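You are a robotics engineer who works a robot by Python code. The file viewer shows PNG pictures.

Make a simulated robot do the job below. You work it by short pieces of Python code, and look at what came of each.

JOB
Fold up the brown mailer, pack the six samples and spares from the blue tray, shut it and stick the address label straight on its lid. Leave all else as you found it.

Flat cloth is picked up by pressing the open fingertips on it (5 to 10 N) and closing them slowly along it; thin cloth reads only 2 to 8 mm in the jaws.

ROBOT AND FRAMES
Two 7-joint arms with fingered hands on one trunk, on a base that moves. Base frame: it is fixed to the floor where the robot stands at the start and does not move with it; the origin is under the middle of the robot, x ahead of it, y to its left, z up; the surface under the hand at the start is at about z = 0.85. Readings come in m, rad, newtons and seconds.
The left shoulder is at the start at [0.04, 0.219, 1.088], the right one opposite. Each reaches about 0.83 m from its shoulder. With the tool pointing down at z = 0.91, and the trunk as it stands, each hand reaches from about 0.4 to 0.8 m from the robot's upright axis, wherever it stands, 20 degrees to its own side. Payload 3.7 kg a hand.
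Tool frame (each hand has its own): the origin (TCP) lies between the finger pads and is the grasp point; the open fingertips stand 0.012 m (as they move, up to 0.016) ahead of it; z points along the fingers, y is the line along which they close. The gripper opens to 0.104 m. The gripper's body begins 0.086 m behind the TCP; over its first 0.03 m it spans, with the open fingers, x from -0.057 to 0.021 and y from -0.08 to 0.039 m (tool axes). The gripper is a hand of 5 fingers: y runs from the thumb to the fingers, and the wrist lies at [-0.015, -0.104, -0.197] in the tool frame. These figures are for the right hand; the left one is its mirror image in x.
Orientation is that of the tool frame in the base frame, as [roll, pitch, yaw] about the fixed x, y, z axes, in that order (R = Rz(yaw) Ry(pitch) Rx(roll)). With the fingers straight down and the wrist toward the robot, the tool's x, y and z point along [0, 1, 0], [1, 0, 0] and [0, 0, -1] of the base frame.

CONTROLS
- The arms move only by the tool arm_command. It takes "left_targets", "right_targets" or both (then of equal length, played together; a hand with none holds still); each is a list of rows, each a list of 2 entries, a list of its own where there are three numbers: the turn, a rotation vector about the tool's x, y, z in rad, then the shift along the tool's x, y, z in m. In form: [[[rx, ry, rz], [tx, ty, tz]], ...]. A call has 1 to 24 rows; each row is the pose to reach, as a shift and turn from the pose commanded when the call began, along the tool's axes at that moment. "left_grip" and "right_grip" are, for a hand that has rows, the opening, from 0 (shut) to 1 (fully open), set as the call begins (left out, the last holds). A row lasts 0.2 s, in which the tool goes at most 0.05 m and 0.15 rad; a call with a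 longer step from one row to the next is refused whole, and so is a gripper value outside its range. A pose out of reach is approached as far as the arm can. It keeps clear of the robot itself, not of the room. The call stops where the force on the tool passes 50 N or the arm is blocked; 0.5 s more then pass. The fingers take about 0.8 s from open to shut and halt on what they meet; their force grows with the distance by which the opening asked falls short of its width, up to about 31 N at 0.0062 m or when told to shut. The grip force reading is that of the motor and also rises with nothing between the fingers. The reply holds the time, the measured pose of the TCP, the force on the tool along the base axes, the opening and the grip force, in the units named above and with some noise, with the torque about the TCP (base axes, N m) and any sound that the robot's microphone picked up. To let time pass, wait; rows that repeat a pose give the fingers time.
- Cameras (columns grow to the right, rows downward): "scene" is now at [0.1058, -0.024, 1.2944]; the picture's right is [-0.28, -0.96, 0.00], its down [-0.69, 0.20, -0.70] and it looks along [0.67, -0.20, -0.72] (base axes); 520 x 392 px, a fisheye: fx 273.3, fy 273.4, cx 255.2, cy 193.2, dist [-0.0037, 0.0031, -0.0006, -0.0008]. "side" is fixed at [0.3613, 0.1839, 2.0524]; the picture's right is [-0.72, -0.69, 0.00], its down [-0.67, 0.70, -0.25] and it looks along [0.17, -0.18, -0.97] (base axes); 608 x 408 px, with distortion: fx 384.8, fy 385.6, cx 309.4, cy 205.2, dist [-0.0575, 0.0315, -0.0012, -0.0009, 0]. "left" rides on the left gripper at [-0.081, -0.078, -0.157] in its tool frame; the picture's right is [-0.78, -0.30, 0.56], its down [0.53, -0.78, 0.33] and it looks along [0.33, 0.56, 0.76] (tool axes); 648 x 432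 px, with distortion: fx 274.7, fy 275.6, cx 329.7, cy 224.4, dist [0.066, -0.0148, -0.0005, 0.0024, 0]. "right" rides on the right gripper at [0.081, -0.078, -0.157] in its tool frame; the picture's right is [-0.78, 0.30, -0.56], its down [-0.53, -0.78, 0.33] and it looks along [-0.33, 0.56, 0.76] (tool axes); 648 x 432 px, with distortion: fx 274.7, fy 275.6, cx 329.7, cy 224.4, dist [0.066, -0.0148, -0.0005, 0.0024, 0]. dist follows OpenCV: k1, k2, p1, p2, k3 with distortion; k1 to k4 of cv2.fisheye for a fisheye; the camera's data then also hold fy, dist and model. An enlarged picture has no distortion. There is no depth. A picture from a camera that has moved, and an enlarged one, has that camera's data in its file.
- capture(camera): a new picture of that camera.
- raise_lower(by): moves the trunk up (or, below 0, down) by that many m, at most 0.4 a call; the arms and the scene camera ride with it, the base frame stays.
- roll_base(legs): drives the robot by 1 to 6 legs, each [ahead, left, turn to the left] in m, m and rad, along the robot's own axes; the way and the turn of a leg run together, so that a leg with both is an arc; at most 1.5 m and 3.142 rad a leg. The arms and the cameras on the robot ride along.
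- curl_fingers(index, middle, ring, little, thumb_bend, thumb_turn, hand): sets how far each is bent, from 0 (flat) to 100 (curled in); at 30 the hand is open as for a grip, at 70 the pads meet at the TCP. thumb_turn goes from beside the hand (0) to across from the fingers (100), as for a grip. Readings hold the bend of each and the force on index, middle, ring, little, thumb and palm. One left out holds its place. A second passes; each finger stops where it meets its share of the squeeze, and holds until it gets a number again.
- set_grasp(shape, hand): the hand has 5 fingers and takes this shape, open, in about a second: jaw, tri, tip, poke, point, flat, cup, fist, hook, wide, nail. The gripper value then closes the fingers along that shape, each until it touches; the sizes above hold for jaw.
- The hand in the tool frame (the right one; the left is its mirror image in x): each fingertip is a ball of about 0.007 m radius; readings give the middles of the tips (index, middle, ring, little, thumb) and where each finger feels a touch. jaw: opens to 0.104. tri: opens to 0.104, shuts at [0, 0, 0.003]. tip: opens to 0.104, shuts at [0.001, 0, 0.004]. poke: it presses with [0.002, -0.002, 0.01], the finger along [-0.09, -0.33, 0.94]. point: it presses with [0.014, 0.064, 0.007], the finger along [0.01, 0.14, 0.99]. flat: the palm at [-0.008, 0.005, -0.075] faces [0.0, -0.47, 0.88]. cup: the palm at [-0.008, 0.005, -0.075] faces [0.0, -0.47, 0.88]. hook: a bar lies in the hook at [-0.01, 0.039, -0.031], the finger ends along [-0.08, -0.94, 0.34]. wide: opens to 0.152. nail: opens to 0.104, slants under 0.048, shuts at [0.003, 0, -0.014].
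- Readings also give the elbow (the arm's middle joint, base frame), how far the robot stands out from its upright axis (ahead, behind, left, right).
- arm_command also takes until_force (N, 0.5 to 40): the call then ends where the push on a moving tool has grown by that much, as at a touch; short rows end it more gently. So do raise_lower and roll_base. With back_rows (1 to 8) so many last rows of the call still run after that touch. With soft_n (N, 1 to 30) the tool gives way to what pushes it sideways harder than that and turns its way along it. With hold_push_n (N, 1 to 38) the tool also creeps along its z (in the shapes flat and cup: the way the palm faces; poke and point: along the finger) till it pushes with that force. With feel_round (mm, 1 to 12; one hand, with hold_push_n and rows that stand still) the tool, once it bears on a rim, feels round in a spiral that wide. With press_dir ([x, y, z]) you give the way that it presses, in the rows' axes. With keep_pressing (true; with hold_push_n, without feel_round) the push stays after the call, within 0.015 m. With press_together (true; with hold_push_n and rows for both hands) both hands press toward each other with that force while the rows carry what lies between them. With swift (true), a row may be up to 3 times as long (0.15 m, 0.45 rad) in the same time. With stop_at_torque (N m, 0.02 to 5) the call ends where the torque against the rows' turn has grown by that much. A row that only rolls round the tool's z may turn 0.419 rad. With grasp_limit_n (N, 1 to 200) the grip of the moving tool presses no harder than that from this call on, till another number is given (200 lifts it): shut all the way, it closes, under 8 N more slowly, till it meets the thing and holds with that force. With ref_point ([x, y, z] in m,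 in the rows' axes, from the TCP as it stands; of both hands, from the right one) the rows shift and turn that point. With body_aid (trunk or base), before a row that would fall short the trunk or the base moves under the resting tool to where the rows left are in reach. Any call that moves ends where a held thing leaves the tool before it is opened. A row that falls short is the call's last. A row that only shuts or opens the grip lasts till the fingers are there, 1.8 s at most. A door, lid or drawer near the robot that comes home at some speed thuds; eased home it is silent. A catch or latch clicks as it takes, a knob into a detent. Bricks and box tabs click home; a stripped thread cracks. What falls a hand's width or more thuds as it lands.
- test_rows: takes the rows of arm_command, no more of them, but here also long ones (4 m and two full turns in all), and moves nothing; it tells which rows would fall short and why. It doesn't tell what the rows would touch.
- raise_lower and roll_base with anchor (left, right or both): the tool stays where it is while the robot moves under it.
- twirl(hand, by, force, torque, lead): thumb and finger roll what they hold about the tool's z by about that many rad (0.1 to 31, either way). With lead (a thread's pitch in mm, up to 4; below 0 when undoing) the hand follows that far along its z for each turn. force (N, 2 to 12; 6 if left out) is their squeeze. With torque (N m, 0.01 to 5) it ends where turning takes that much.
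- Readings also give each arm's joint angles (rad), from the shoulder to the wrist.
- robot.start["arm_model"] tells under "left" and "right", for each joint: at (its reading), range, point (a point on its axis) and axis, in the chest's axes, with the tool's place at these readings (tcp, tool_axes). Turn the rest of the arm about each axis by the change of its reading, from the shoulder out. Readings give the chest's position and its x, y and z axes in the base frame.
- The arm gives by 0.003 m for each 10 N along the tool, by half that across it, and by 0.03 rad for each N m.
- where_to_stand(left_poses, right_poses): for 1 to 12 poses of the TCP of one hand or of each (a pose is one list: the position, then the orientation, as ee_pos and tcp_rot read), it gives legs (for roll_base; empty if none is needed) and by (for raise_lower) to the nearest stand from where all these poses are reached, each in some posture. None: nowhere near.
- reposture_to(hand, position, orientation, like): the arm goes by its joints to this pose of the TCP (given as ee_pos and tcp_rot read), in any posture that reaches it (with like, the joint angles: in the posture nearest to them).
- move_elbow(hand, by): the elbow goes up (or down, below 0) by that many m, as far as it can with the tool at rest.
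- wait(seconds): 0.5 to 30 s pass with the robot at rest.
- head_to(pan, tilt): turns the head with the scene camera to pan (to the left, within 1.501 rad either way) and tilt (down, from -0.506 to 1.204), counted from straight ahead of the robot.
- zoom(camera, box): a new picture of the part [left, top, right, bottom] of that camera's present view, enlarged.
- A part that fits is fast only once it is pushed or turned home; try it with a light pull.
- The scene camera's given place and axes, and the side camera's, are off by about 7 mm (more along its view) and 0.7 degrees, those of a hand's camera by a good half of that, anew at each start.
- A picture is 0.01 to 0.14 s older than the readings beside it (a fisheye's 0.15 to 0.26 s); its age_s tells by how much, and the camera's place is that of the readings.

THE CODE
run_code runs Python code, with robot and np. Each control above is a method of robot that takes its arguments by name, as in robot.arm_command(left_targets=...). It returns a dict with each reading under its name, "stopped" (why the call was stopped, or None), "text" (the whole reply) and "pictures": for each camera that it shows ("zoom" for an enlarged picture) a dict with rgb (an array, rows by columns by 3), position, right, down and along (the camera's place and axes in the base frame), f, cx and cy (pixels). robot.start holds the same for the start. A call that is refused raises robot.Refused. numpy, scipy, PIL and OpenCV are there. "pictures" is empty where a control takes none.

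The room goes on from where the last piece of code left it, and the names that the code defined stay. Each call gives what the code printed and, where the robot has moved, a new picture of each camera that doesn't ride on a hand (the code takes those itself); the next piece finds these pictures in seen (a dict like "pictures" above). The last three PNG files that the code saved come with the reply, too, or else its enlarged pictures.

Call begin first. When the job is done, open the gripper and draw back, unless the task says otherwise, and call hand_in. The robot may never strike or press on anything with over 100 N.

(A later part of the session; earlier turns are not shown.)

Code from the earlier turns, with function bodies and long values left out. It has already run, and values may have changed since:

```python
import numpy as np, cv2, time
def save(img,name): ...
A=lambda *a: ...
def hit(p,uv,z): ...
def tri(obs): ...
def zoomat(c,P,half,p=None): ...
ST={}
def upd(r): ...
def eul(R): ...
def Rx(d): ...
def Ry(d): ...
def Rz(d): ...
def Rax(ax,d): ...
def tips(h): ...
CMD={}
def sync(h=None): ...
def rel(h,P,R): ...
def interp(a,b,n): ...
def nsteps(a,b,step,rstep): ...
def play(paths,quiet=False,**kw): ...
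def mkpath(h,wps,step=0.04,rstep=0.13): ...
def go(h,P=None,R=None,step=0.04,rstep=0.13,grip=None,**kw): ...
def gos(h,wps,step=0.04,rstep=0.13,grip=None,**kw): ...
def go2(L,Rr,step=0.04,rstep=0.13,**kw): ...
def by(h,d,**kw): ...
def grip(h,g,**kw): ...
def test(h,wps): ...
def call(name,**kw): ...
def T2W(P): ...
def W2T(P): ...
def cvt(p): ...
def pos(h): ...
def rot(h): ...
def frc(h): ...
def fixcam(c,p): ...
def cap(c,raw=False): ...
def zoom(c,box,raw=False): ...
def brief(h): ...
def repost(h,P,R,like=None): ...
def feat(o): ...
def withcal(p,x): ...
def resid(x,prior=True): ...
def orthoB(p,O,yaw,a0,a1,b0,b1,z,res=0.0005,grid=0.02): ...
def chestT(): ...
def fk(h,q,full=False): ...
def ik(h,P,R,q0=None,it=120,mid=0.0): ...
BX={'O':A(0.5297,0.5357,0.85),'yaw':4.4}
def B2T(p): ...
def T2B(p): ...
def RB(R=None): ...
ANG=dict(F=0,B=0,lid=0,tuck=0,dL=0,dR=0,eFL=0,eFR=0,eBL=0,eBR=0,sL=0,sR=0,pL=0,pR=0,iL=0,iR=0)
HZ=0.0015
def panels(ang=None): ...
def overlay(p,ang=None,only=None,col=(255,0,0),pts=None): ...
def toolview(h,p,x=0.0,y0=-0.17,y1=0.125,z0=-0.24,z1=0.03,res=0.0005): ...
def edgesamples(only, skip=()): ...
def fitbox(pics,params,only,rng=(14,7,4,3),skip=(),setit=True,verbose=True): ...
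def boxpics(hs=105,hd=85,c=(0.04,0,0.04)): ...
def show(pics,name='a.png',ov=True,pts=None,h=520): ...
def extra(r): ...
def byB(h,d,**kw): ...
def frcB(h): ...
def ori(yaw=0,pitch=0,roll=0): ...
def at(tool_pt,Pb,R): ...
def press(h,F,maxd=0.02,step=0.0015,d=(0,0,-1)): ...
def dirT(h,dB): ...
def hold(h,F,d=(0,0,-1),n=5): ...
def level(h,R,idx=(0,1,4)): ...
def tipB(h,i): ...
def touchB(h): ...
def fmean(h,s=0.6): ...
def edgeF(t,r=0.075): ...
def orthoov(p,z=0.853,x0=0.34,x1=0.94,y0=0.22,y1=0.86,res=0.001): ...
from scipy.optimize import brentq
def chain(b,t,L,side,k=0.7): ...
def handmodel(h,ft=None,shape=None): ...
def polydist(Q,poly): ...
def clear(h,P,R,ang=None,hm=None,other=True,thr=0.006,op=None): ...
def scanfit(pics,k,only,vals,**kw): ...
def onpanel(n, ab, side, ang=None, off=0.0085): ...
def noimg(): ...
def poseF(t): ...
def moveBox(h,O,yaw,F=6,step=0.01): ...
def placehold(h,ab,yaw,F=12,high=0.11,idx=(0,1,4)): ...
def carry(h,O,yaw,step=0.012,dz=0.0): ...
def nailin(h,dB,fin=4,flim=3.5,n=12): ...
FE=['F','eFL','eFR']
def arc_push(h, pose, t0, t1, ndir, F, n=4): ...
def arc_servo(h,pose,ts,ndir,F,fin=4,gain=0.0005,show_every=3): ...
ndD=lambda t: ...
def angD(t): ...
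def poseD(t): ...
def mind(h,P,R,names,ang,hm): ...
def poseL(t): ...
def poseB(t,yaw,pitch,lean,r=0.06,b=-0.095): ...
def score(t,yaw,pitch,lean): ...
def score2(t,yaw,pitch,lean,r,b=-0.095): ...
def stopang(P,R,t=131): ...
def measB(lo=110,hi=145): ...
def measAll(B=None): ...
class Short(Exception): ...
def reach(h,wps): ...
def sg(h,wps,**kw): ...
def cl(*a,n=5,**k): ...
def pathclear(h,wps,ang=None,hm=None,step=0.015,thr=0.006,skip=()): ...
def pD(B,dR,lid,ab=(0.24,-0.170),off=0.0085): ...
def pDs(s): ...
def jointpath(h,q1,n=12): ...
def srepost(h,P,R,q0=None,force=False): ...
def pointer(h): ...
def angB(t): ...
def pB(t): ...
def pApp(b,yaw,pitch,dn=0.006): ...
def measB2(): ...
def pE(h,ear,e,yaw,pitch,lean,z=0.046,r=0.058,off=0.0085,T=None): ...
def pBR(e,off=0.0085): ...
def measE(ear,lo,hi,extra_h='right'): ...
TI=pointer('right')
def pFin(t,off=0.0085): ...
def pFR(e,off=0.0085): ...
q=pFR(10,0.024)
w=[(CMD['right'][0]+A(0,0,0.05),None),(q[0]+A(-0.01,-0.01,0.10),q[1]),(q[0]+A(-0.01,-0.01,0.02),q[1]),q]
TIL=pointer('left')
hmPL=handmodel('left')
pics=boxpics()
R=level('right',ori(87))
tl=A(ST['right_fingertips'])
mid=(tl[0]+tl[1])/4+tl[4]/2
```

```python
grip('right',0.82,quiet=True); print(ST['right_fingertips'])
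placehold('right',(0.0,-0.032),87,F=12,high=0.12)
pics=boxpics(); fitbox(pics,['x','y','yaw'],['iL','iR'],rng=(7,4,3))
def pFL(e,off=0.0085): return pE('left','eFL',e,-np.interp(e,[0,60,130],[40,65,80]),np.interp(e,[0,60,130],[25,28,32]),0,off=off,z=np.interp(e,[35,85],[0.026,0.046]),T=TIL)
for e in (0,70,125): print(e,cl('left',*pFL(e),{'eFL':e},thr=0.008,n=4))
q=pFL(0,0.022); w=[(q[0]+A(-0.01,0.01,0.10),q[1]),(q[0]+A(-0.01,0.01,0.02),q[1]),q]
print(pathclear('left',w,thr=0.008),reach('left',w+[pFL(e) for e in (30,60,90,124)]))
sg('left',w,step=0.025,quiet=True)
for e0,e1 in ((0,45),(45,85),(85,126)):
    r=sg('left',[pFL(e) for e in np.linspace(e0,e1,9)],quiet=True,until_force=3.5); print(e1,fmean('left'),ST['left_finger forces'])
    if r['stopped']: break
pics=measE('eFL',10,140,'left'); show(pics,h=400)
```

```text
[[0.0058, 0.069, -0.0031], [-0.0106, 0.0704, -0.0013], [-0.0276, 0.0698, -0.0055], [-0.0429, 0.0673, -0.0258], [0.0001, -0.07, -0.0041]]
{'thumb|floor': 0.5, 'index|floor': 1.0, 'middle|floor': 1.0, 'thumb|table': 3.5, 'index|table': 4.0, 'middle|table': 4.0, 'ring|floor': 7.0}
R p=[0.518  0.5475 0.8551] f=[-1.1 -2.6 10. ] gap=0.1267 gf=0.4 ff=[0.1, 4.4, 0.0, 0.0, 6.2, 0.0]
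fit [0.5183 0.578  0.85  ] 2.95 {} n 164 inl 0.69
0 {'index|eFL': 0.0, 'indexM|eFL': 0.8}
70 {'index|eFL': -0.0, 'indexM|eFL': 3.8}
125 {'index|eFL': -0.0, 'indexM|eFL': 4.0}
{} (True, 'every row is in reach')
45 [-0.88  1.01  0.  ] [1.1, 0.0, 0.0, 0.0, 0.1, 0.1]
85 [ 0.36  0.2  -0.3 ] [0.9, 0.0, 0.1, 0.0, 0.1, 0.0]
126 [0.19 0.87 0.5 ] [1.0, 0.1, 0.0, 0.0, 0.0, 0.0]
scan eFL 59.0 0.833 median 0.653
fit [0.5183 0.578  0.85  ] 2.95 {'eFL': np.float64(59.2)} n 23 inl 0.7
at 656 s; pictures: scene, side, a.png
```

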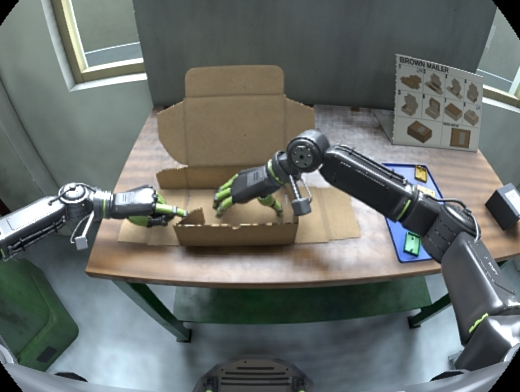

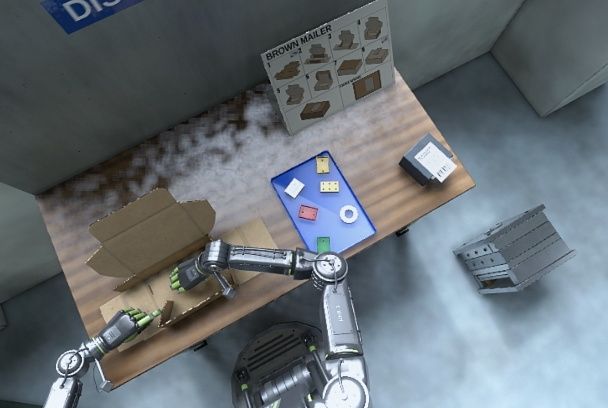

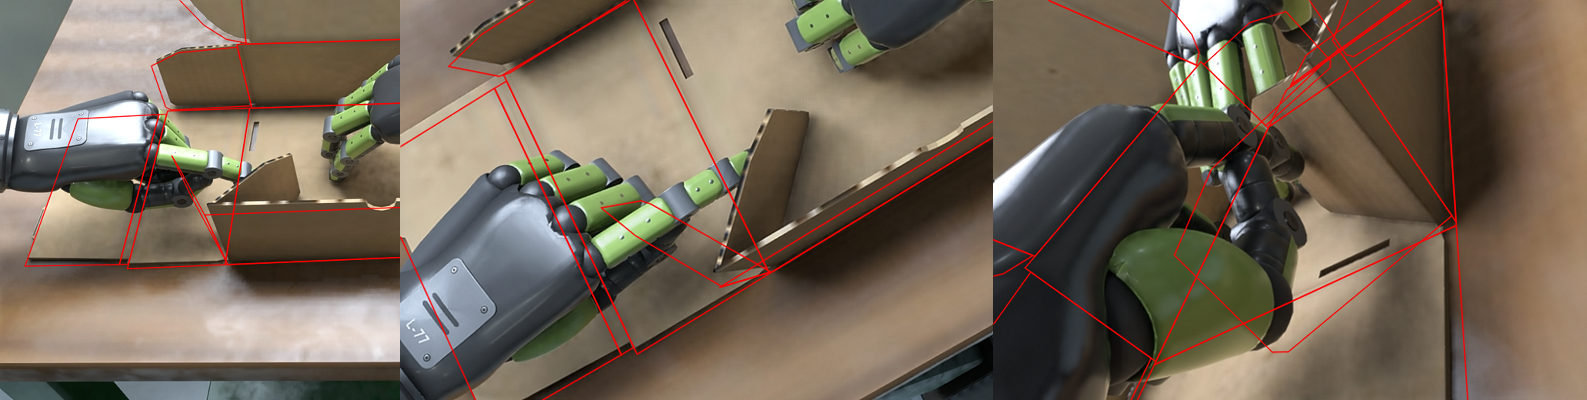

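```python
print(brief('right'),T2B(tips('right')))
sg('left',[pFL(e) for e in np.linspace(124,58,8)],quiet=True)
sg('left',[(CMD['left'][0]+A(0,0.03,0.06),None)],quiet=True); call('wait',seconds=0.6)
print(brief('right'),T2B(tips('right')))
ANG['eFL']=86
pics=boxpics(); fitbox(pics,['x','y','yaw','roll','B'],['iL','iR','tuck','dL','eBL','F'],rng=(10,7,4,3)); show(pics)
measE('eFL',60,120,None);
```

```text
R p=[0.5192 0.5486 0.8553] f=[-0.3 -0.3 12.4] gap=0.1246 gf=1.1 ff=[0.5, 4.4, 0.1, 0.0, 7.3, 0.1] [[-0.0032  0.0396  0.0083]
 [ 0.0149  0.0401  0.0104]
 [ 0.0297  0.0389  0.0149]
 [ 0.0425  0.0354  0.0367]
 [-0.0031 -0.0994  0.0088]]
R p=[0.5191 0.5486 0.8553] f=[-0.2 -0.8 12.2] gap=0.1245 gf=0.6 ff=[0.5, 4.6, 0.0, 0.0, 7.0, 0.0] [[-0.0031  0.0396  0.0083]
 [ 0.0149  0.04    0.0104]
 [ 0.0298  0.0388  0.0149]
 [ 0.0425  0.0353  0.0367]
 [-0.0033 -0.0994  0.0088]]
fit [0.5207 0.576  0.85  ] 2.2 {'roll': np.float64(0.4), 'B': np.float64(84.7)} n 474 inl 0.75
scan eFL 91.0 0.825 median 0.279
fit [0.5207 0.576  0.85  ] 2.2 {'eFL': np.float64(90.6)} n 57 inl 0.82
at 659 s; pictures: scene, side, a.png
```

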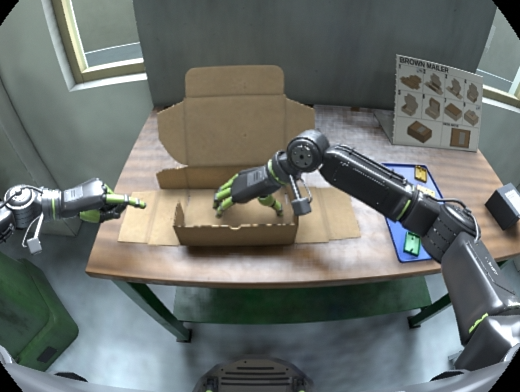

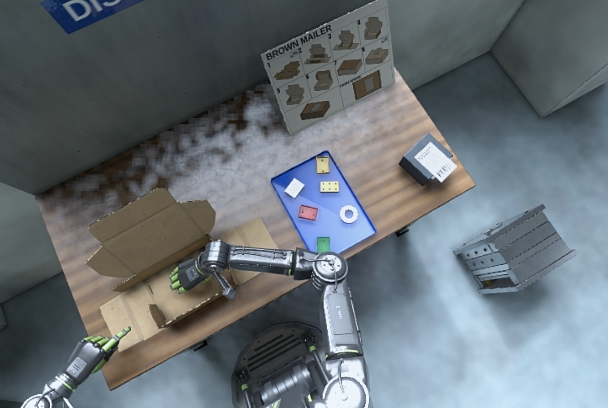

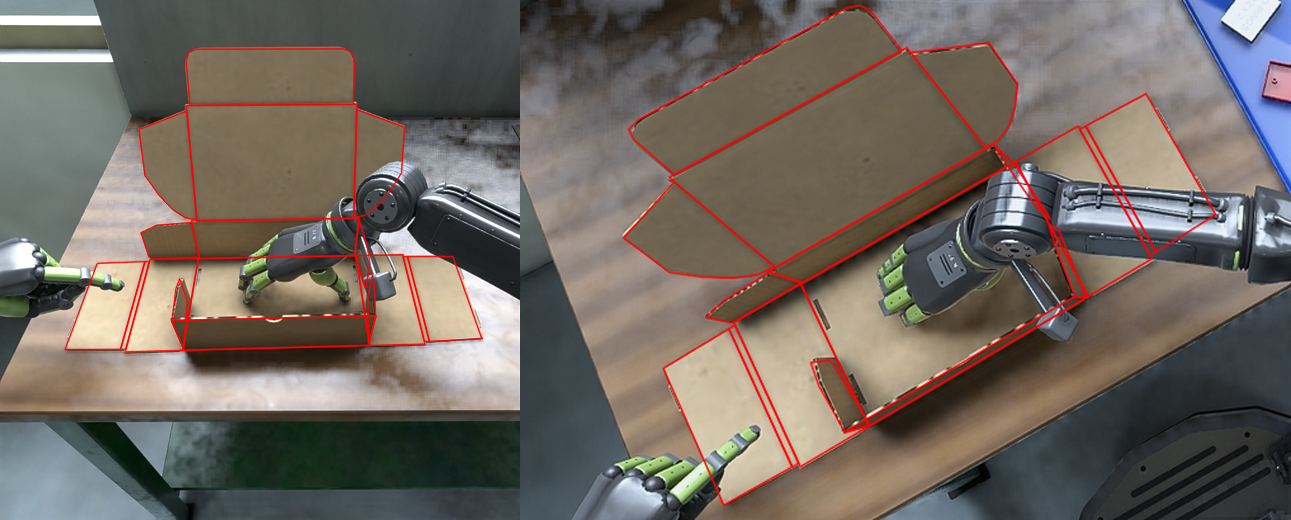

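```python
ANG['roll']=0
out=[]
for yaw in (-30,-45,-60,-75,-90,-105):
    for pitch in (-10,0,15,30,45):
        for lean in (0,15,30,45):
            P,R=pE('left','eBL',0,yaw,pitch,lean,z=0.040,r=0.06,T=TIL); d=clear('left',P,R,{'eBL':0},hm=hmPL,thr=0.02,other=False)
            m=min([(v,k) for k,v in d.items() if k not in('index|eBL',)]+[(20,'')])
            if m[0]>1.5:
                q,e=ik('left',P+A(0.012,0.03,0),R,it=60); out.append((round(e,3),-m[0],yaw,pitch,lean,m[1]))
out.sort()
for o in out[:10]: print(o)
```

```text
(0.0, -10.4, -45, 15, 45, 'indexM|eBL')
(0.0, -10.2, -30, 15, 45, 'indexM|eBL')
(0.0, -9.7, -30, 0, 30, 'indexM|eBL')
(0.0, -9.3, -45, 0, 30, 'indexM|eBL')
(0.0, -8.0, -30, -10, 15, 'indexM|eBL')
(0.0, -7.6, -30, -10, 30, 'palm|dL')
(0.0, -7.4, -45, 30, 45, 'indexM|eBL')
(0.0, -7.1, -45, -10, 15, 'indexM|eBL')
(0.0, -6.7, -60, 15, 30, 'indexM|eBL')
(0.0, -6.6, -30, 30, 45, 'indexM|eBL')
at 659 s; pictures: none, as the robot has not moved
```

```python
def pBL(e,off=0.0085): return pE('left','eBL',e,-np.interp(e,[0,50,130],[52,68,65]),np.interp(e,[0,50,130],[12,24,30]),np.interp(e,[0,60,130],[32,10,0]),off=off,z=np.interp(e,[30,80],[0.040,0.047]),T=TIL)
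for e in (0,30,60,90,125): print(e,cl('left',*pBL(e),{'eBL':e},thr=0.008,n=4))
q=pBL(0,0.02); dq=Rz(BX['yaw'])@A(0,0.045,0)
w=[(q[0]+dq+A(-0.04,0,0.05),q[1]),(q[0]+dq,q[1]),q]
pc=pathclear('left',w,thr=0.006); print(pc,reach('left',w+[pBL(e) for e in (30,60,90,124)]))
assert not pc
sg('left',w,step=0.025,quiet=True)
for e0,e1 in ((0,45),(45,85),(85,124)):
    r=sg('left',[pBL(e) for e in np.linspace(e0,e1,9)],quiet=True,until_force=3.5); print(e1,fmean('left'),ST['left_finger forces'])
    if r['stopped']: break
else:
    sg('left',[pBL(e) for e in np.linspace(122,58,8)],quiet=True)
    sg('left',[(CMD['left'][0]+A(-0.02,0.04,0.04),None)],quiet=True); call('wait',seconds=0.6)
pics=boxpics(); fitbox(pics,['x','y','yaw','B'],['iL','iR','tuck','dL','F'],rng=(10,7,4,3)); measE('eBL',10,130,None); show(pics)
```

```text
0 {'index|eBL': -0.6, 'indexM|eBL': 7.1}
30 {'index|eBL': -0.1, 'indexM|eBL': 3.8}
60 {'index|eBL': 0.2, 'indexM|eBL': 2.9}
90 {'index|eBL': 0.4, 'indexM|eBL': 3.8}
125 {'index|eBL': 0.3, 'indexM|eBL': 5.2}
{} (True, 'every row is in reach')
45 [0.96 0.26 0.7 ] [0.9, 0.1, 0.0, 0.0, 0.1, 0.1]
85 [ 0.19  1.19 -1.  ] [0.8, 0.0, 0.0, 0.0, 0.0, 0.0]
124 [-0.47  0.6   0.3 ] [0.8, 0.0, 0.0, 0.0, 0.1, 0.0]
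fit [0.5208 0.5765 0.85  ] 1.92 {'B': np.float64(83.7)} n 422 inl 0.73
scan eBL 87.0 0.788 median 0.241
fit [0.5208 0.5765 0.85  ] 1.92 {'eBL': np.float64(87.7)} n 56 inl 0.57
at 674 s; pictures: scene, side, a.png
```

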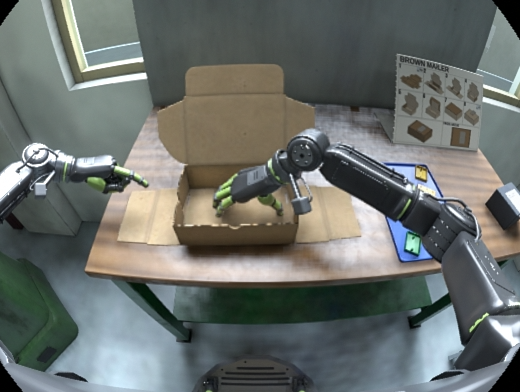

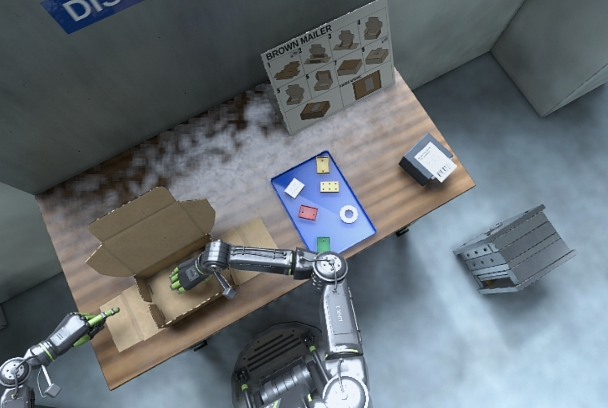

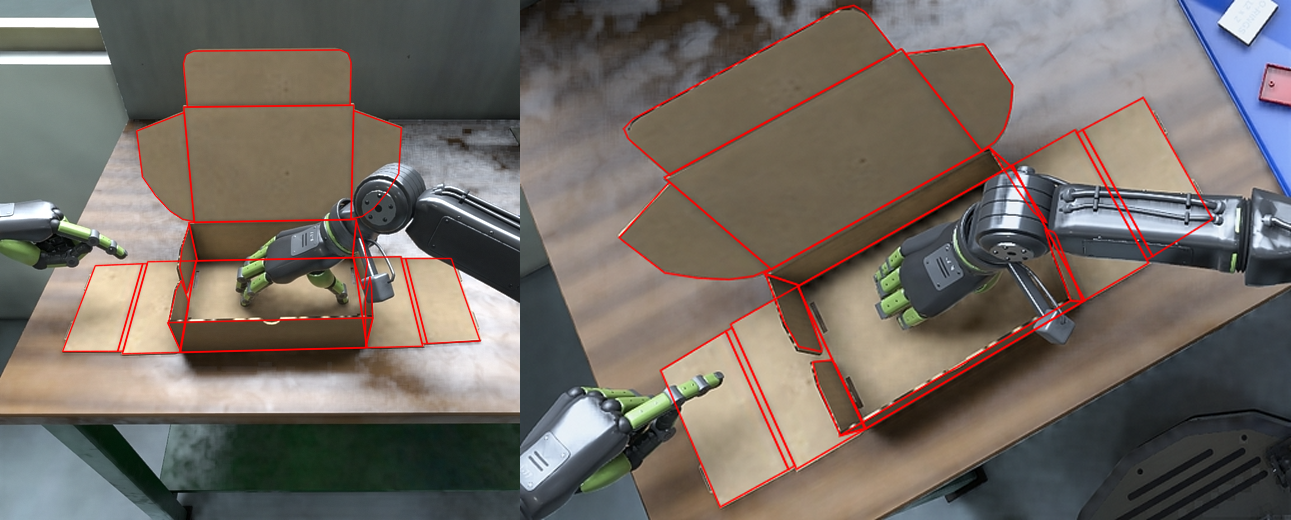

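```python
sync('right'); by('right',[0,0,0.02],step=0.005,quiet=True)
call('set_grasp',shape='jaw',hand='right'); grip('right',0.8,quiet=True)
placehold('right',(-0.005,-0.048),88,F=18,high=0.025)
call('set_grasp',shape='nail',hand='left'); grip('left',0.42,quiet=True)
TBL=A(ST['left_fingertips'][4]); print(ST['left_fingertips'])
pics=boxpics(); fitbox(pics,['x','y','yaw','B'],['iL','iR','tuck','dL','F'],rng=(10,7,4,3)); noimg()
RN=ori(-90,5)
P0=at(TBL+A(0,0.005,0.009),[0.0,0.2805+0.008,0.0],RN)
w=[(P0+A(0,0,0.08),RN),(P0+A(0,0,0.015),RN)]
print(pathclear('left',w),reach('left',w),P0)
sg('left',w,quiet=True); go('left',P0+A(0,0,0.003),RN,step=0.004)
nailin('left',[0,-1,0],flim=6,n=11)
print(ST.get('left_touch'),brief('right'))
```

```text
{'thumb|floor': 0.5, 'index|floor': 1.0, 'middle|floor': 1.0, 'ring|floor': 2.8, 'thumb|table': 3.5, 'index|table': 4.0, 'middle|table': 4.0, 'ring|table': 5.8}
R p=[0.5164 0.5272 0.8644] f=[-1.  -1.5 17.7] gap=0.0852 gf=6.7 ff=[0.1, 7.3, 0.0, 0.0, 11.4, 0.0]
[[-0.0018, 0.0279, -0.014], [0.0102, -0.0042, -0.0464], [0.0243, -0.0076, -0.0559], [0.036, -0.0081, -0.0615], [-0.0014, -0.0293, -0.014]]
fit [0.5208 0.5766 0.85  ] 1.88 {'B': np.float64(83.8)} n 421 inl 0.71
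{} (True, 'every row is in reach') [0.5135 0.8404 0.8471]
L p=[0.5119 0.8423 0.8467] f=[ 0.6 -0.5  0.1] gap=0.0438 gf=0.1 ff=[0.1, 0.1, 0.1, 0.0, 0.0, 0.1]
down [-0.0014  0.2965  0.0087] [1.6, 0.0, 0.1, 0.0, 2.3, 0.0]
in 8 [-0.0007  0.2876  0.0084] [-0.7  8.6  6.9] [3.9, 0.0, 0.1, 0.0, 9.1, 0.1]
[[-0.0056, 0.0266, -0.0064], None, None, None, [0.0012, -0.026, -0.0064]] R p=[0.5158 0.5278 0.8652] f=[-0.5 -1.  16.7] gap=0.0810 gf=0.6 ff=[0.0, 8.6, 0.1, 0.0, 8.8, 0.1]
at 696 s; pictures: scene, side, a.png
```

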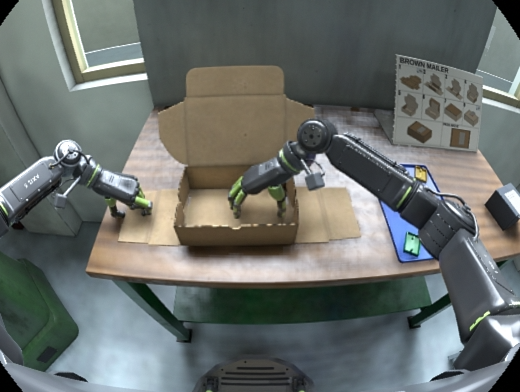

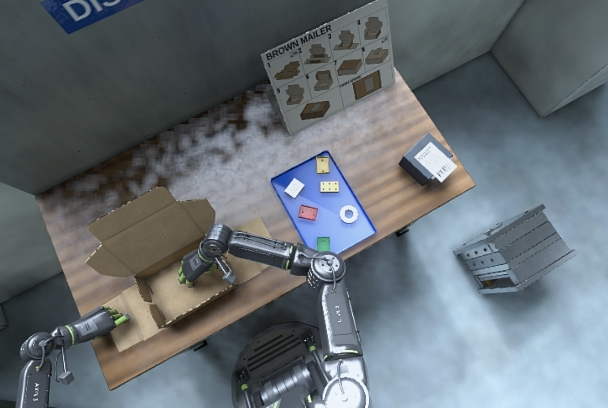

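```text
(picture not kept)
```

```python
def poseN(t):
    a=np.radians(t); return B2T([0,0.2045+0.076*np.cos(a),0.076*np.sin(a)]),RN
ndN=lambda t: A(0,-np.cos(np.radians(t)),-np.sin(np.radians(t)))
th=arc_servo('left',poseN,np.r_[np.arange(0,12,1.5),np.arange(12,66.1,2.0)],ndN,7.0,gain=0.0004,show_every=4)
pics=boxpics(); show([zoomat('scene',B2T([0,0.2,0.03]),70),zoomat('left',B2T([0,0.22,0.02]),200)],ov=False,h=430)
```

```text
1.5 [-0.001   0.2876  0.0087] [-0.9  7.5  4.1] 7.6 [0.001, -0.0255, -0.0073]
7.5 [-0.0024  0.2861  0.0151] [ 1.2  8.3 -0.2] 7.6 [0.0023, -0.023, -0.0072]
14.0 [-0.0027  0.2852  0.0232] [-0.7  7.4  1.2] 7.9 [0.0021, -0.0256, -0.0066]
22.0 [-0.0015  0.2816  0.0328] [-0.7  7.2  1.1] 7.9 [0.0022, -0.0247, -0.0075]
30.0 [-0.0029  0.2763  0.0431] [-0.9  7.8  2.1] 8.4 [0.0009, -0.0244, -0.0068]
38.0 [-0.0017  0.2709  0.0535] [-1.5  7.7  3.8] 8.1 [0.0021, -0.0243, -0.0084]
46.0 [-0.002   0.2656  0.0613] [-1.   7.7  4.3] 8.1 [0.002, -0.0255, -0.0068]
54.0 [-0.0021  0.2531  0.0698] [-2.5  5.9  5.2] 7.6 [0.0018, -0.0245, -0.0067]
62.0 [-0.0029  0.2454  0.0772] [-1.3  6.7  6.1] 8.8 [0.003, -0.024, -0.0071]
at 716 s; pictures: scene, side, a.png
```

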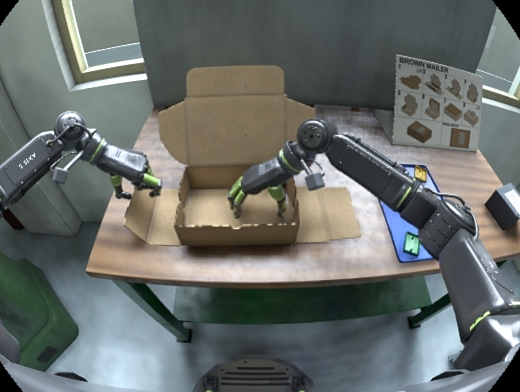

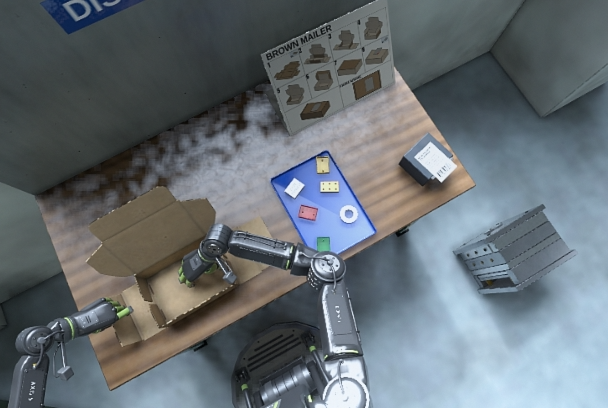

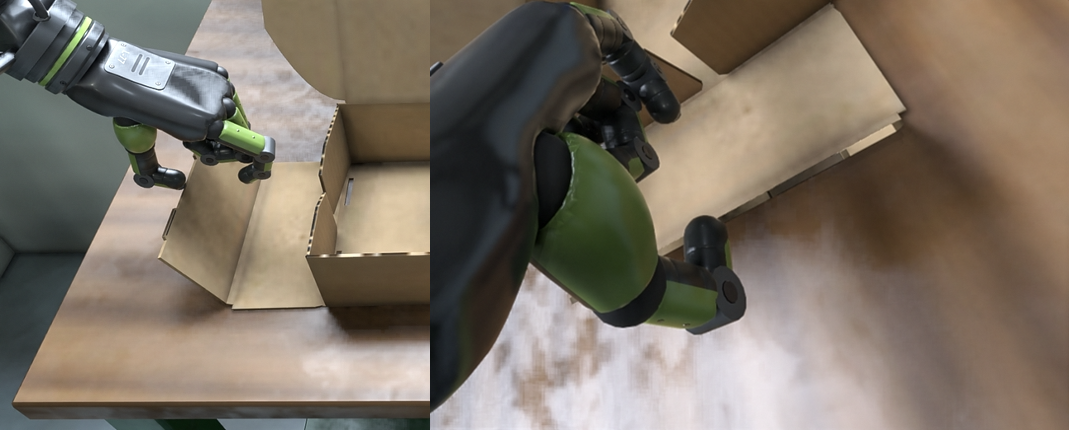

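```python
byB('left',[0,0.006,0.014],step=0.003,quiet=True); byB('left',[0,0.055,0.005],step=0.01); call('wait',seconds=0.6)
pics=boxpics(); fitbox(pics,['x','y','yaw'],['iR','tuck','dL','F'],rng=(7,4,3))
c=B2T([0,0.2,0.03]); pp=[zoomat('scene',c,70),zoomat('side',c,55),zoomat('left',c,200)]
ANG['pL']=15; scanfit(pp,'iL',['iL'],np.arange(-10,50,1.0)); fitbox(pp,['iL','pL','sL'],['iL','sL'],rng=(5,4,3))
show(pp,h=400); save(zoomat('scene',B2T([-0.08,0.205,0.005]),44)['rgb'][160:360,130:390].repeat(3,0).repeat(3,1),'b.png')
```

```text
L p=[0.5126 0.8447 0.9352] f=[-0.1 -0.8 -1.1] gap=0.0434 gf=0.1 ff=[0.1, 0.0, 0.1, 0.0, 0.0, 0.0]
fit [0.5212 0.5738 0.85  ] 2.15 {} n 327 inl 0.73
scan iL 12.0 1.207 median 0.566
fit [0.5212 0.5738 0.85  ] 2.15 {'iL': np.float64(12.0), 'pL': np.float64(11.9), 'sL': np.float64(1.7)} n 191 inl 0.77
at 719 s; pictures: scene, side, a.png, b.png
```

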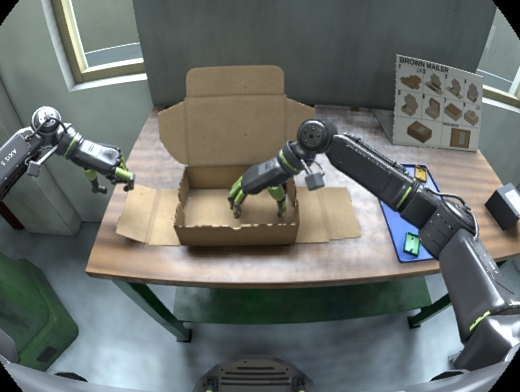

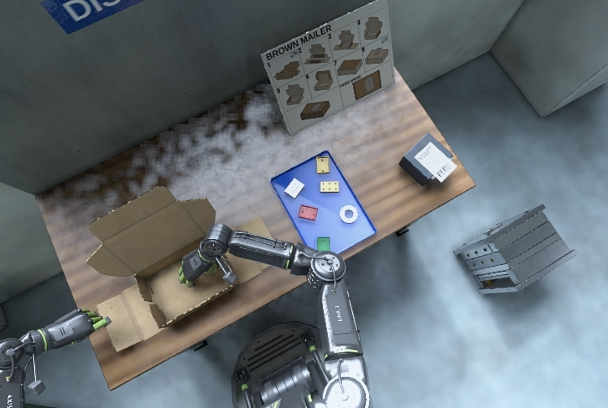

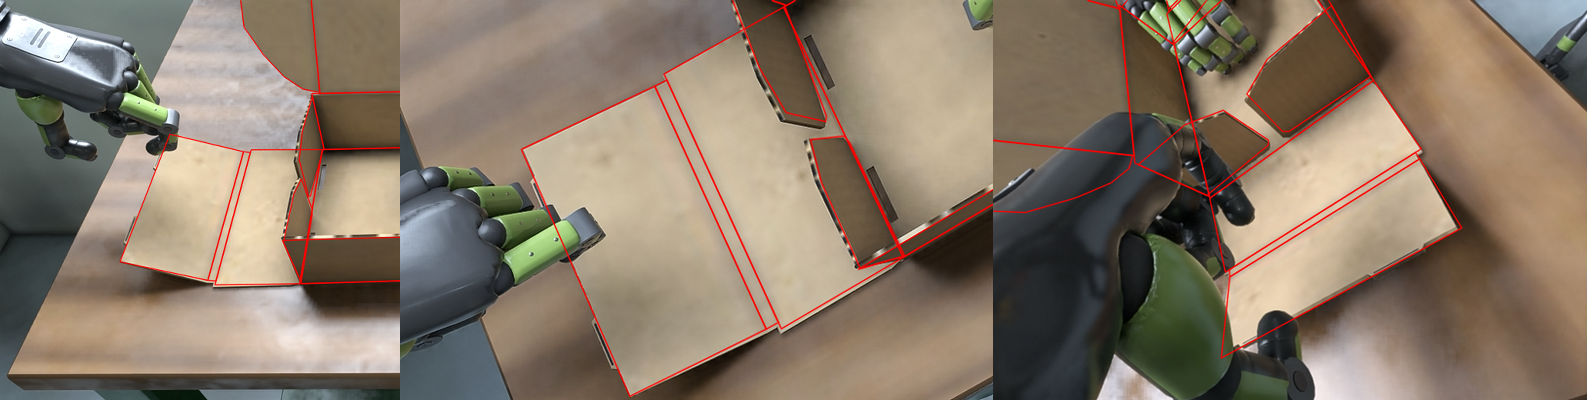

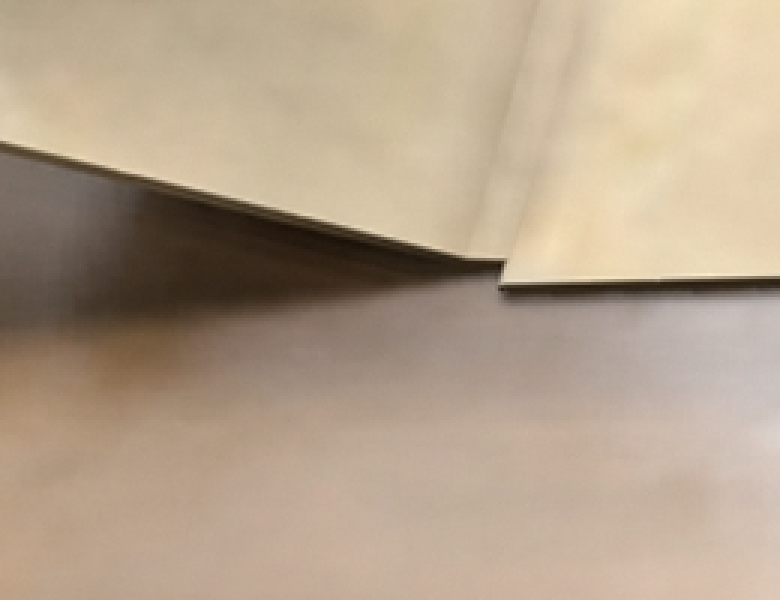

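```python
ANG.update(sL=0,pL=12,iL=13)
hmNL=handmodel('left')
def gS(s,phi,n='L'): return {'s'+n:s,'p'+n:phi/2,'i'+n:phi/2}
def pS(s,phi,off=0.0085,b=0.266): return at(TBL,onpanel('iL',(0.0,b),-1,gS(s,phi),off=off),RN),RN
seq=[(0,25),(8,36),(20,47),(35,48),(50,48),(65,48),(78,48),(88,48),(90,54)]
for s,phi in seq[::2]: print(s,phi,cl('left',*pS(s,phi),gS(s,phi),hm=hmNL,thr=0.01,n=4))
q=pS(0,25,0.0115); dq=Rz(BX['yaw'])@A(0,0.024,0)
w=[(q[0]+dq+A(0,0,0.04),RN),(q[0]+dq,RN),q]
print(pathclear('left',w,hm=hmNL,thr=0.005),reach('left',w+[pS(*x) for x in seq]))
sg('left',w,step=0.012)
def dense(seq,n=4):
    out=[]
    for a,b in zip(seq[:-1],seq[1:]): out+=[tuple(x) for x in np.linspace(a,b,n+1)[1:]]
    return out
r=sg('left',[pS(*x) for x in dense(seq[:5])],until_force=4); print(fmean('left'),ST['left_finger forces'])
c=B2T([0,0.17,0.06]); pp=[zoomat('scene',c,75),zoomat('side',c,55)]
ANG.update(gS(50,48)); fitbox(pp,['iL','sL'],['iL','sL'],rng=(12,8,5,4,3)); show(pp,h=430)
```

```text
0 25 {'thumb|iL': -1.9, 'thumbM|iL': 2.8, 'thumbP|iL': 5.5}
20 47 {'thumb|iL': -0.5}
50 48 {'thumb|iL': 0.5}
78 48 {'thumb|iL': 1.3}
90 54 {'thumb|iL': 1.5, 'indexM|other:palm': 22.1}
{'index|iL': -2.2, 'middleM|iL': 1.0, 'thumb|iL': 1.0, 'middle|iL': 2.0, 'thumbM|iL': 3.6, 'thumbP|iL': 3.7} (True, 'every row is in reach')
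L p=[0.5108 0.8098 0.8529] f=[ 0.   0.5 -0.4] gap=0.0442 gf=0.1 ff=[0.0, 0.0, 0.0, 0.0, 0.0, 0.0]
L p=[0.5176 0.7187 0.9596] f=[-0.1  2.1 -0.9] gap=0.0437 gf=0.1 ff=[0.0, 0.1, 0.0, 0.0, 1.0, 0.0]
[0.54 0.67 0.8 ] [0.0, 0.1, 0.0, 0.0, 0.9, 0.0]
fit [0.5212 0.5738 0.85  ] 2.15 {'iL': np.float64(30.4), 'sL': np.float64(45.2)} n 97 inl 0.78
at 729 s; pictures: scene, side, a.png
```

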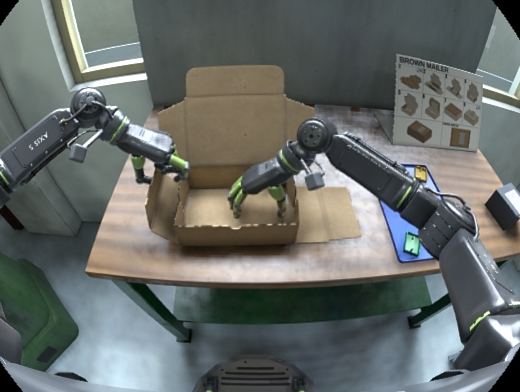

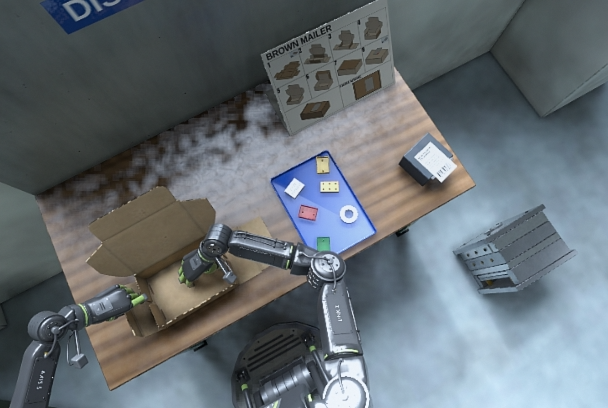

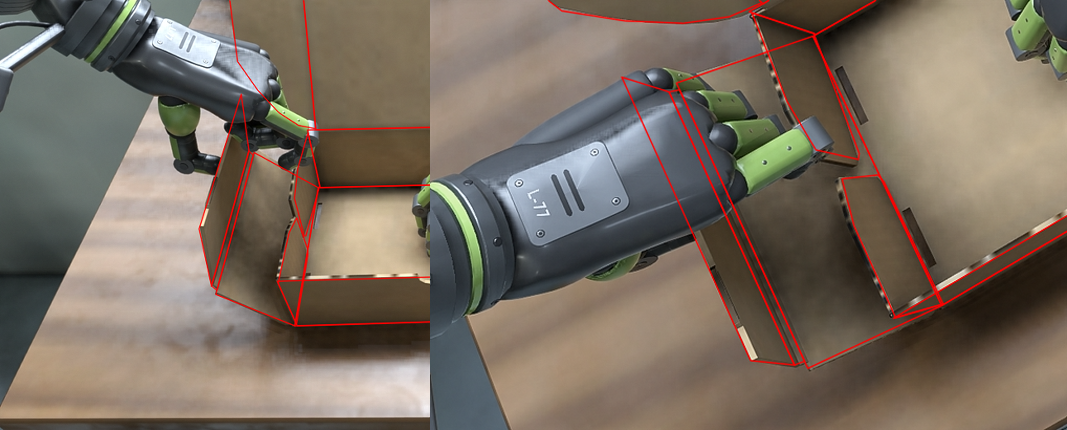

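```python
seq=[(47,53),(60,55),(75,55),(88,55),(90,60),(90,70)]
for s,phi in seq[2:]: print(s,phi,cl('left',*pS(s,phi),gS(s,phi),hm=hmNL,thr=0.012,n=4))
r=sg('left',[pS(*x,b=0.265) for x in dense(seq[:5])],until_force=4); print(fmean('left'),ST['left_finger forces'])
c=B2T([0,0.11,0.08]); pp=[zoomat('scene',c,75),zoomat('side',c,55),zoomat('right',c,190)]
ANG.update(gS(89,60)); fitbox(pp[:2],['iL','sL'],['iL','sL'],rng=(12,8,5,4,3)); show(pp,h=430,ov=False)
```

```text
75 55 {'thumb|iL': 1.3}
88 55 {'thumb|iL': 1.5, 'indexM|other:palm': 24.7}
90 60 {'thumb|iL': 1.6, 'indexM|other:palm': 15.7}
90 70 {'thumb|iL': 1.6, 'indexM|other:palm': 5.0, 'thumbM|iL': 9.7}
L p=[0.5184 0.6184 0.9509] f=[0.3 1.7 0.3] gap=0.0429 gf=0.1 ff=[0.0, 0.0, 0.0, 0.0, 1.5, 0.0]
[-0.23  0.46  0.2 ] [0.0, 0.0, 0.0, 0.0, 1.5, 0.0]
fit [0.5212 0.5738 0.85  ] 2.15 {'iL': np.float64(48.8), 'sL': np.float64(86.1)} n 88 inl 0.61
at 734 s; pictures: scene, side, a.png
```

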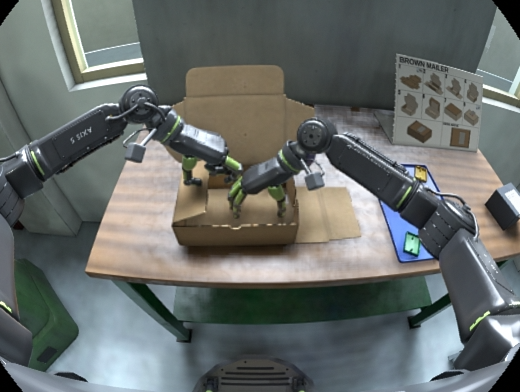

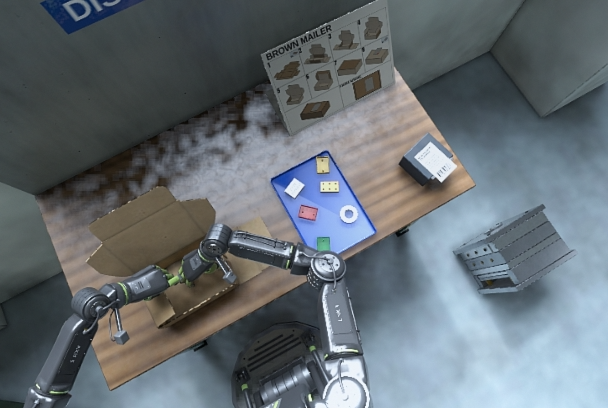

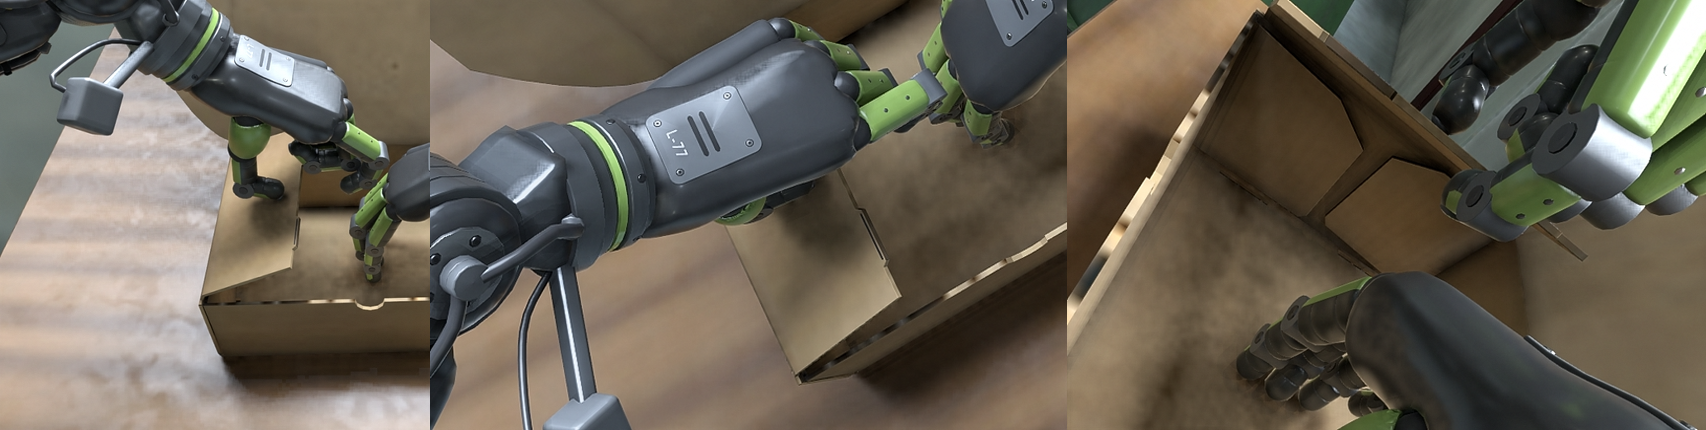

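```python
sg('left',[pS(*x,b=0.265) for x in dense([(90,60),(80,50),(60,42),(45,38)],3)],quiet=True); print(fmean('left'),ST['left_finger forces'])
byB('left',[0,0.012,0.05],step=0.015,quiet=True); byB('left',[0,0.06,0.0],quiet=True)
call('set_grasp',shape='jaw',hand='left')
JAW={}
for g in (1.0,0.8,0.6,0.4,0.2,0.1,0.0):
    grip('left',g,quiet=True); JAW[g]=(A(ST['left_fingertips']),ST['left_finger_gap'])
    print(g,JAW[g][1],JAW[g][0][[0,1,2,4]].round(3).tolist())
grip('left',1.0,quiet=True)
pics=boxpics(); fitbox(pics,['x','y','yaw'],['iR','tuck','dL','F'],rng=(7,4,3))
c=B2T([0,0.15,0.07]); pp=[zoomat('scene',c,75),zoomat('side',c,55)]
ANG.update(gS(55,45)); scanfit(pp,'sL',['sL','iL'],np.arange(30,88,1.0)); scanfit(pp,'iL',['iL'],np.arange(0,60,1.0)); fitbox(pp,['iL','sL'],['iL','sL'],rng=(8,5,4,3)); show(pp,h=430)
```

```text
[-0.6  -0.47  0.1 ] [0.0, 0.1, 0.0, 0.0, 0.1, 0.0]
1.0 0.1017 [[-0.006, 0.059, 0.003], [0.012, 0.059, 0.003], [0.028, 0.06, -0.0], [-0.002, -0.06, 0.002]]
0.8 0.0854 [[-0.006, 0.049, 0.004], [0.012, 0.048, 0.004], [0.027, 0.048, -0.0], [-0.0, -0.05, 0.003]]
0.6 0.0635 [[-0.006, 0.038, 0.004], [0.011, 0.038, 0.003], [0.026, 0.038, 0.0], [0.001, -0.039, 0.003]]
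0.4 0.0403 [[-0.006, 0.029, 0.004], [0.011, 0.028, 0.004], [0.027, 0.029, -0.0], [0.0, -0.028, 0.003]]
0.2 0.0209 [[-0.006, 0.017, 0.004], [0.011, 0.017, 0.004], [0.027, 0.017, 0.0], [-0.0, -0.019, 0.003]]
0.1 0.0117 [[-0.005, 0.009, 0.004], [0.011, 0.01, 0.003], [0.026, 0.013, -0.0], [0.0, -0.009, 0.002]]
0.0 0.0 [[-0.006, 0.005, 0.004], [0.011, 0.004, 0.003], [0.027, 0.004, 0.001], [0.0, -0.005, 0.003]]
fit [0.5212 0.5739 0.85  ] 2.11 {} n 328 inl 0.72
scan sL 45.0 0.627 median 0.33
scan iL 22.0 0.687 median 0.304
fit [0.5212 0.5739 0.85  ] 2.11 {'iL': np.float64(15.5), 'sL': np.float64(48.5)} n 134 inl 0.63
at 755 s; pictures: scene, side, a.png
```

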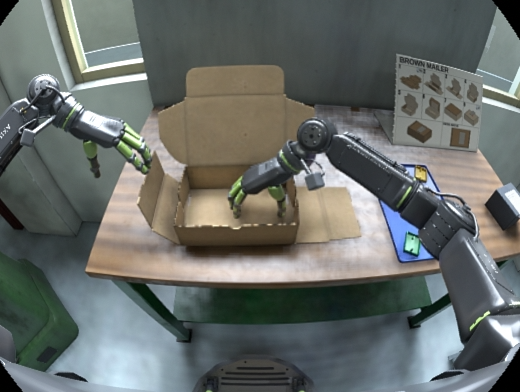

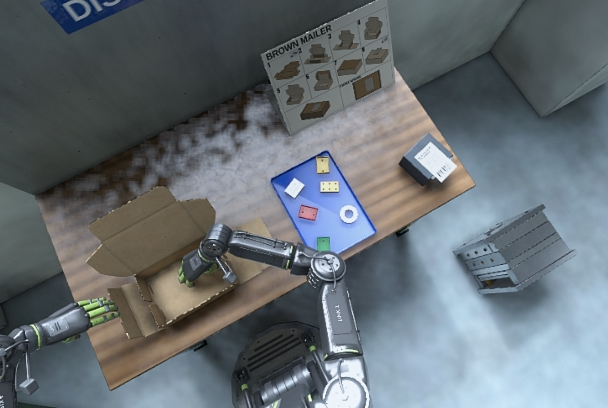

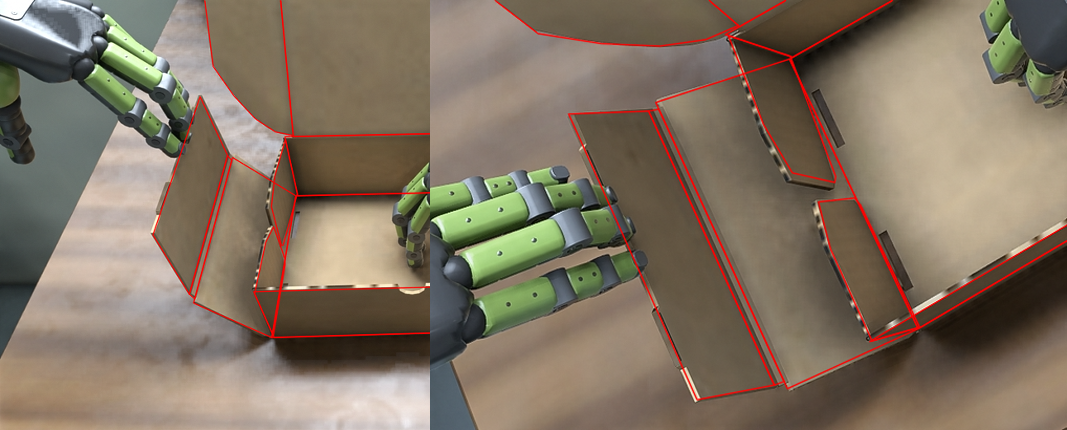

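```python
def jawft(g,h='left'):
    ks=sorted(JAW); ft=np.array([JAW[k][0] for k in ks]); out=np.array([[np.interp(g,ks,ft[:,i,j]) for j in range(3)] for i in range(5)])
    return out if h=='left' else out*A(-1,1,1)
def pRoll(s,phi,pitch,g=None,n='L',off=0.0085,bf=0.262,thumb_gap=0.0):
    h='left' if n=='L' else 'right'; sg_=1 if n=='L' else -1; G=gS(s,phi,n)
    R=ori(-sg_*93,pitch); f=onpanel('i'+n,(0.006,sg_*bf),-1,G,off=off)
    if g is None:
        # opening that puts the thumb on the outer wall
        T=panels(G)['s'+n][1]
        def res(g):
            ft=jawft(g,h); th=T2B(at(ft[1],f,R)+R@ft[4]); return HZ-(T[0].T@(th-T[1]))[2]-0.0085-thumb_gap
        g=brentq(res,0,1) if res(0)<0<res(1) else (0.0 if res(0)>=0 else 1.0)
    ft=jawft(g,h); return (at(ft[1],f,R),R),g,G,handmodel(h,ft,'jaw')
plan=[(48,38,28,0.9),(60,46,26,0.9),(75,52,22,0.9),(87,58,18,0.9),(88,75,14,0.85),(88,90,12,0.75),(88,105,10,None),(88,120,8,None),(89,135,5,None),(89,150,3,None),(90,165,0,None),(90,178,0,None)]
for x in plan:
    q,g,G,hm=pRoll(*x); print(x[:2],round(g,2),T2B(q[0]),cl('left',*q,G,hm=hm,thr=0.006,n=5))
print(reach('left',[pRoll(*x)[0] for x in plan]))
```

```text
(48, 38) 0.9 [-0.0031  0.2402  0.0959] {'middleM|iL': -1.6, 'middle|iL': -0.6, 'ring|iL': 0.3, 'index|iL': 0.6, 'ringM|iL': 0.9}
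(60, 46) 0.9 [-0.003   0.2072  0.1084] {'middle|iL': -0.0, 'index|iL': 0.7, 'ring|iL': 1.4, 'middleM|iL': 4.0}
(75, 52) 0.9 [-0.003   0.1689  0.1133] {'middle|iL': -0.0, 'index|iL': 0.7, 'ring|iL': 2.4}
(87, 58) 0.9 [-0.0029  0.1388  0.1084] {'middle|iL': 0.0, 'index|iL': 0.6, 'ring|iL': 3.1}
(88, 75) 0.85 [-0.003   0.125   0.0983] {'middle|iL': -0.0, 'index|iL': 0.4, 'ring|iL': 3.9}
(88, 90) 0.75 [-0.0031  0.115   0.0869] {'index|iL': -0.0, 'middle|iL': 0.0, 'ring|iL': 3.9}
(88, 105) 0.53 [-0.0034  0.1021  0.0749] {'index|iL': -0.8, 'thumb|sL': -0.5, 'middle|iL': -0.0, 'ring|iL': 3.4, 'thumb|pL': 4.7}
(88, 120) 0.5 [-0.0035  0.103   0.0615] {'index|iL': -0.7, 'thumb|sL': -0.5, 'middle|iL': 0.0, 'ring|iL': 3.6, 'thumb|eFL': 5.3}
(89, 135) 0.44 [-0.0038  0.105   0.0491] {'thumb|sL': -0.5, 'index|iL': -0.1, 'middle|iL': -0.0, 'thumb|eFL': 3.9, 'ring|iL': 4.0}
(89, 150) 0.34 [-0.004   0.1093  0.039 ] {'thumb|sL': -0.5, 'index|iL': -0.1, 'middle|iL': -0.0, 'thumb|eFL': 3.4, 'ring|iL': 3.5}
(90, 165) 0.22 [-0.0042  0.1141  0.0311] {'index|iL': -0.6, 'thumb|sL': -0.5, 'middle|iL': 0.0, 'ring|iL': 2.1, 'thumb|eFL': 2.6}
(90, 178) 0.14 [-0.0044  0.121   0.0262] {'index|iL': -1.3, 'thumb|sL': -0.5, 'middle|iL': 0.0, 'thumb|eFL': 2.4, 'ring|iL': 2.6}
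(True, 'every row is in reach')
at 757 s; pictures: scene, side
```

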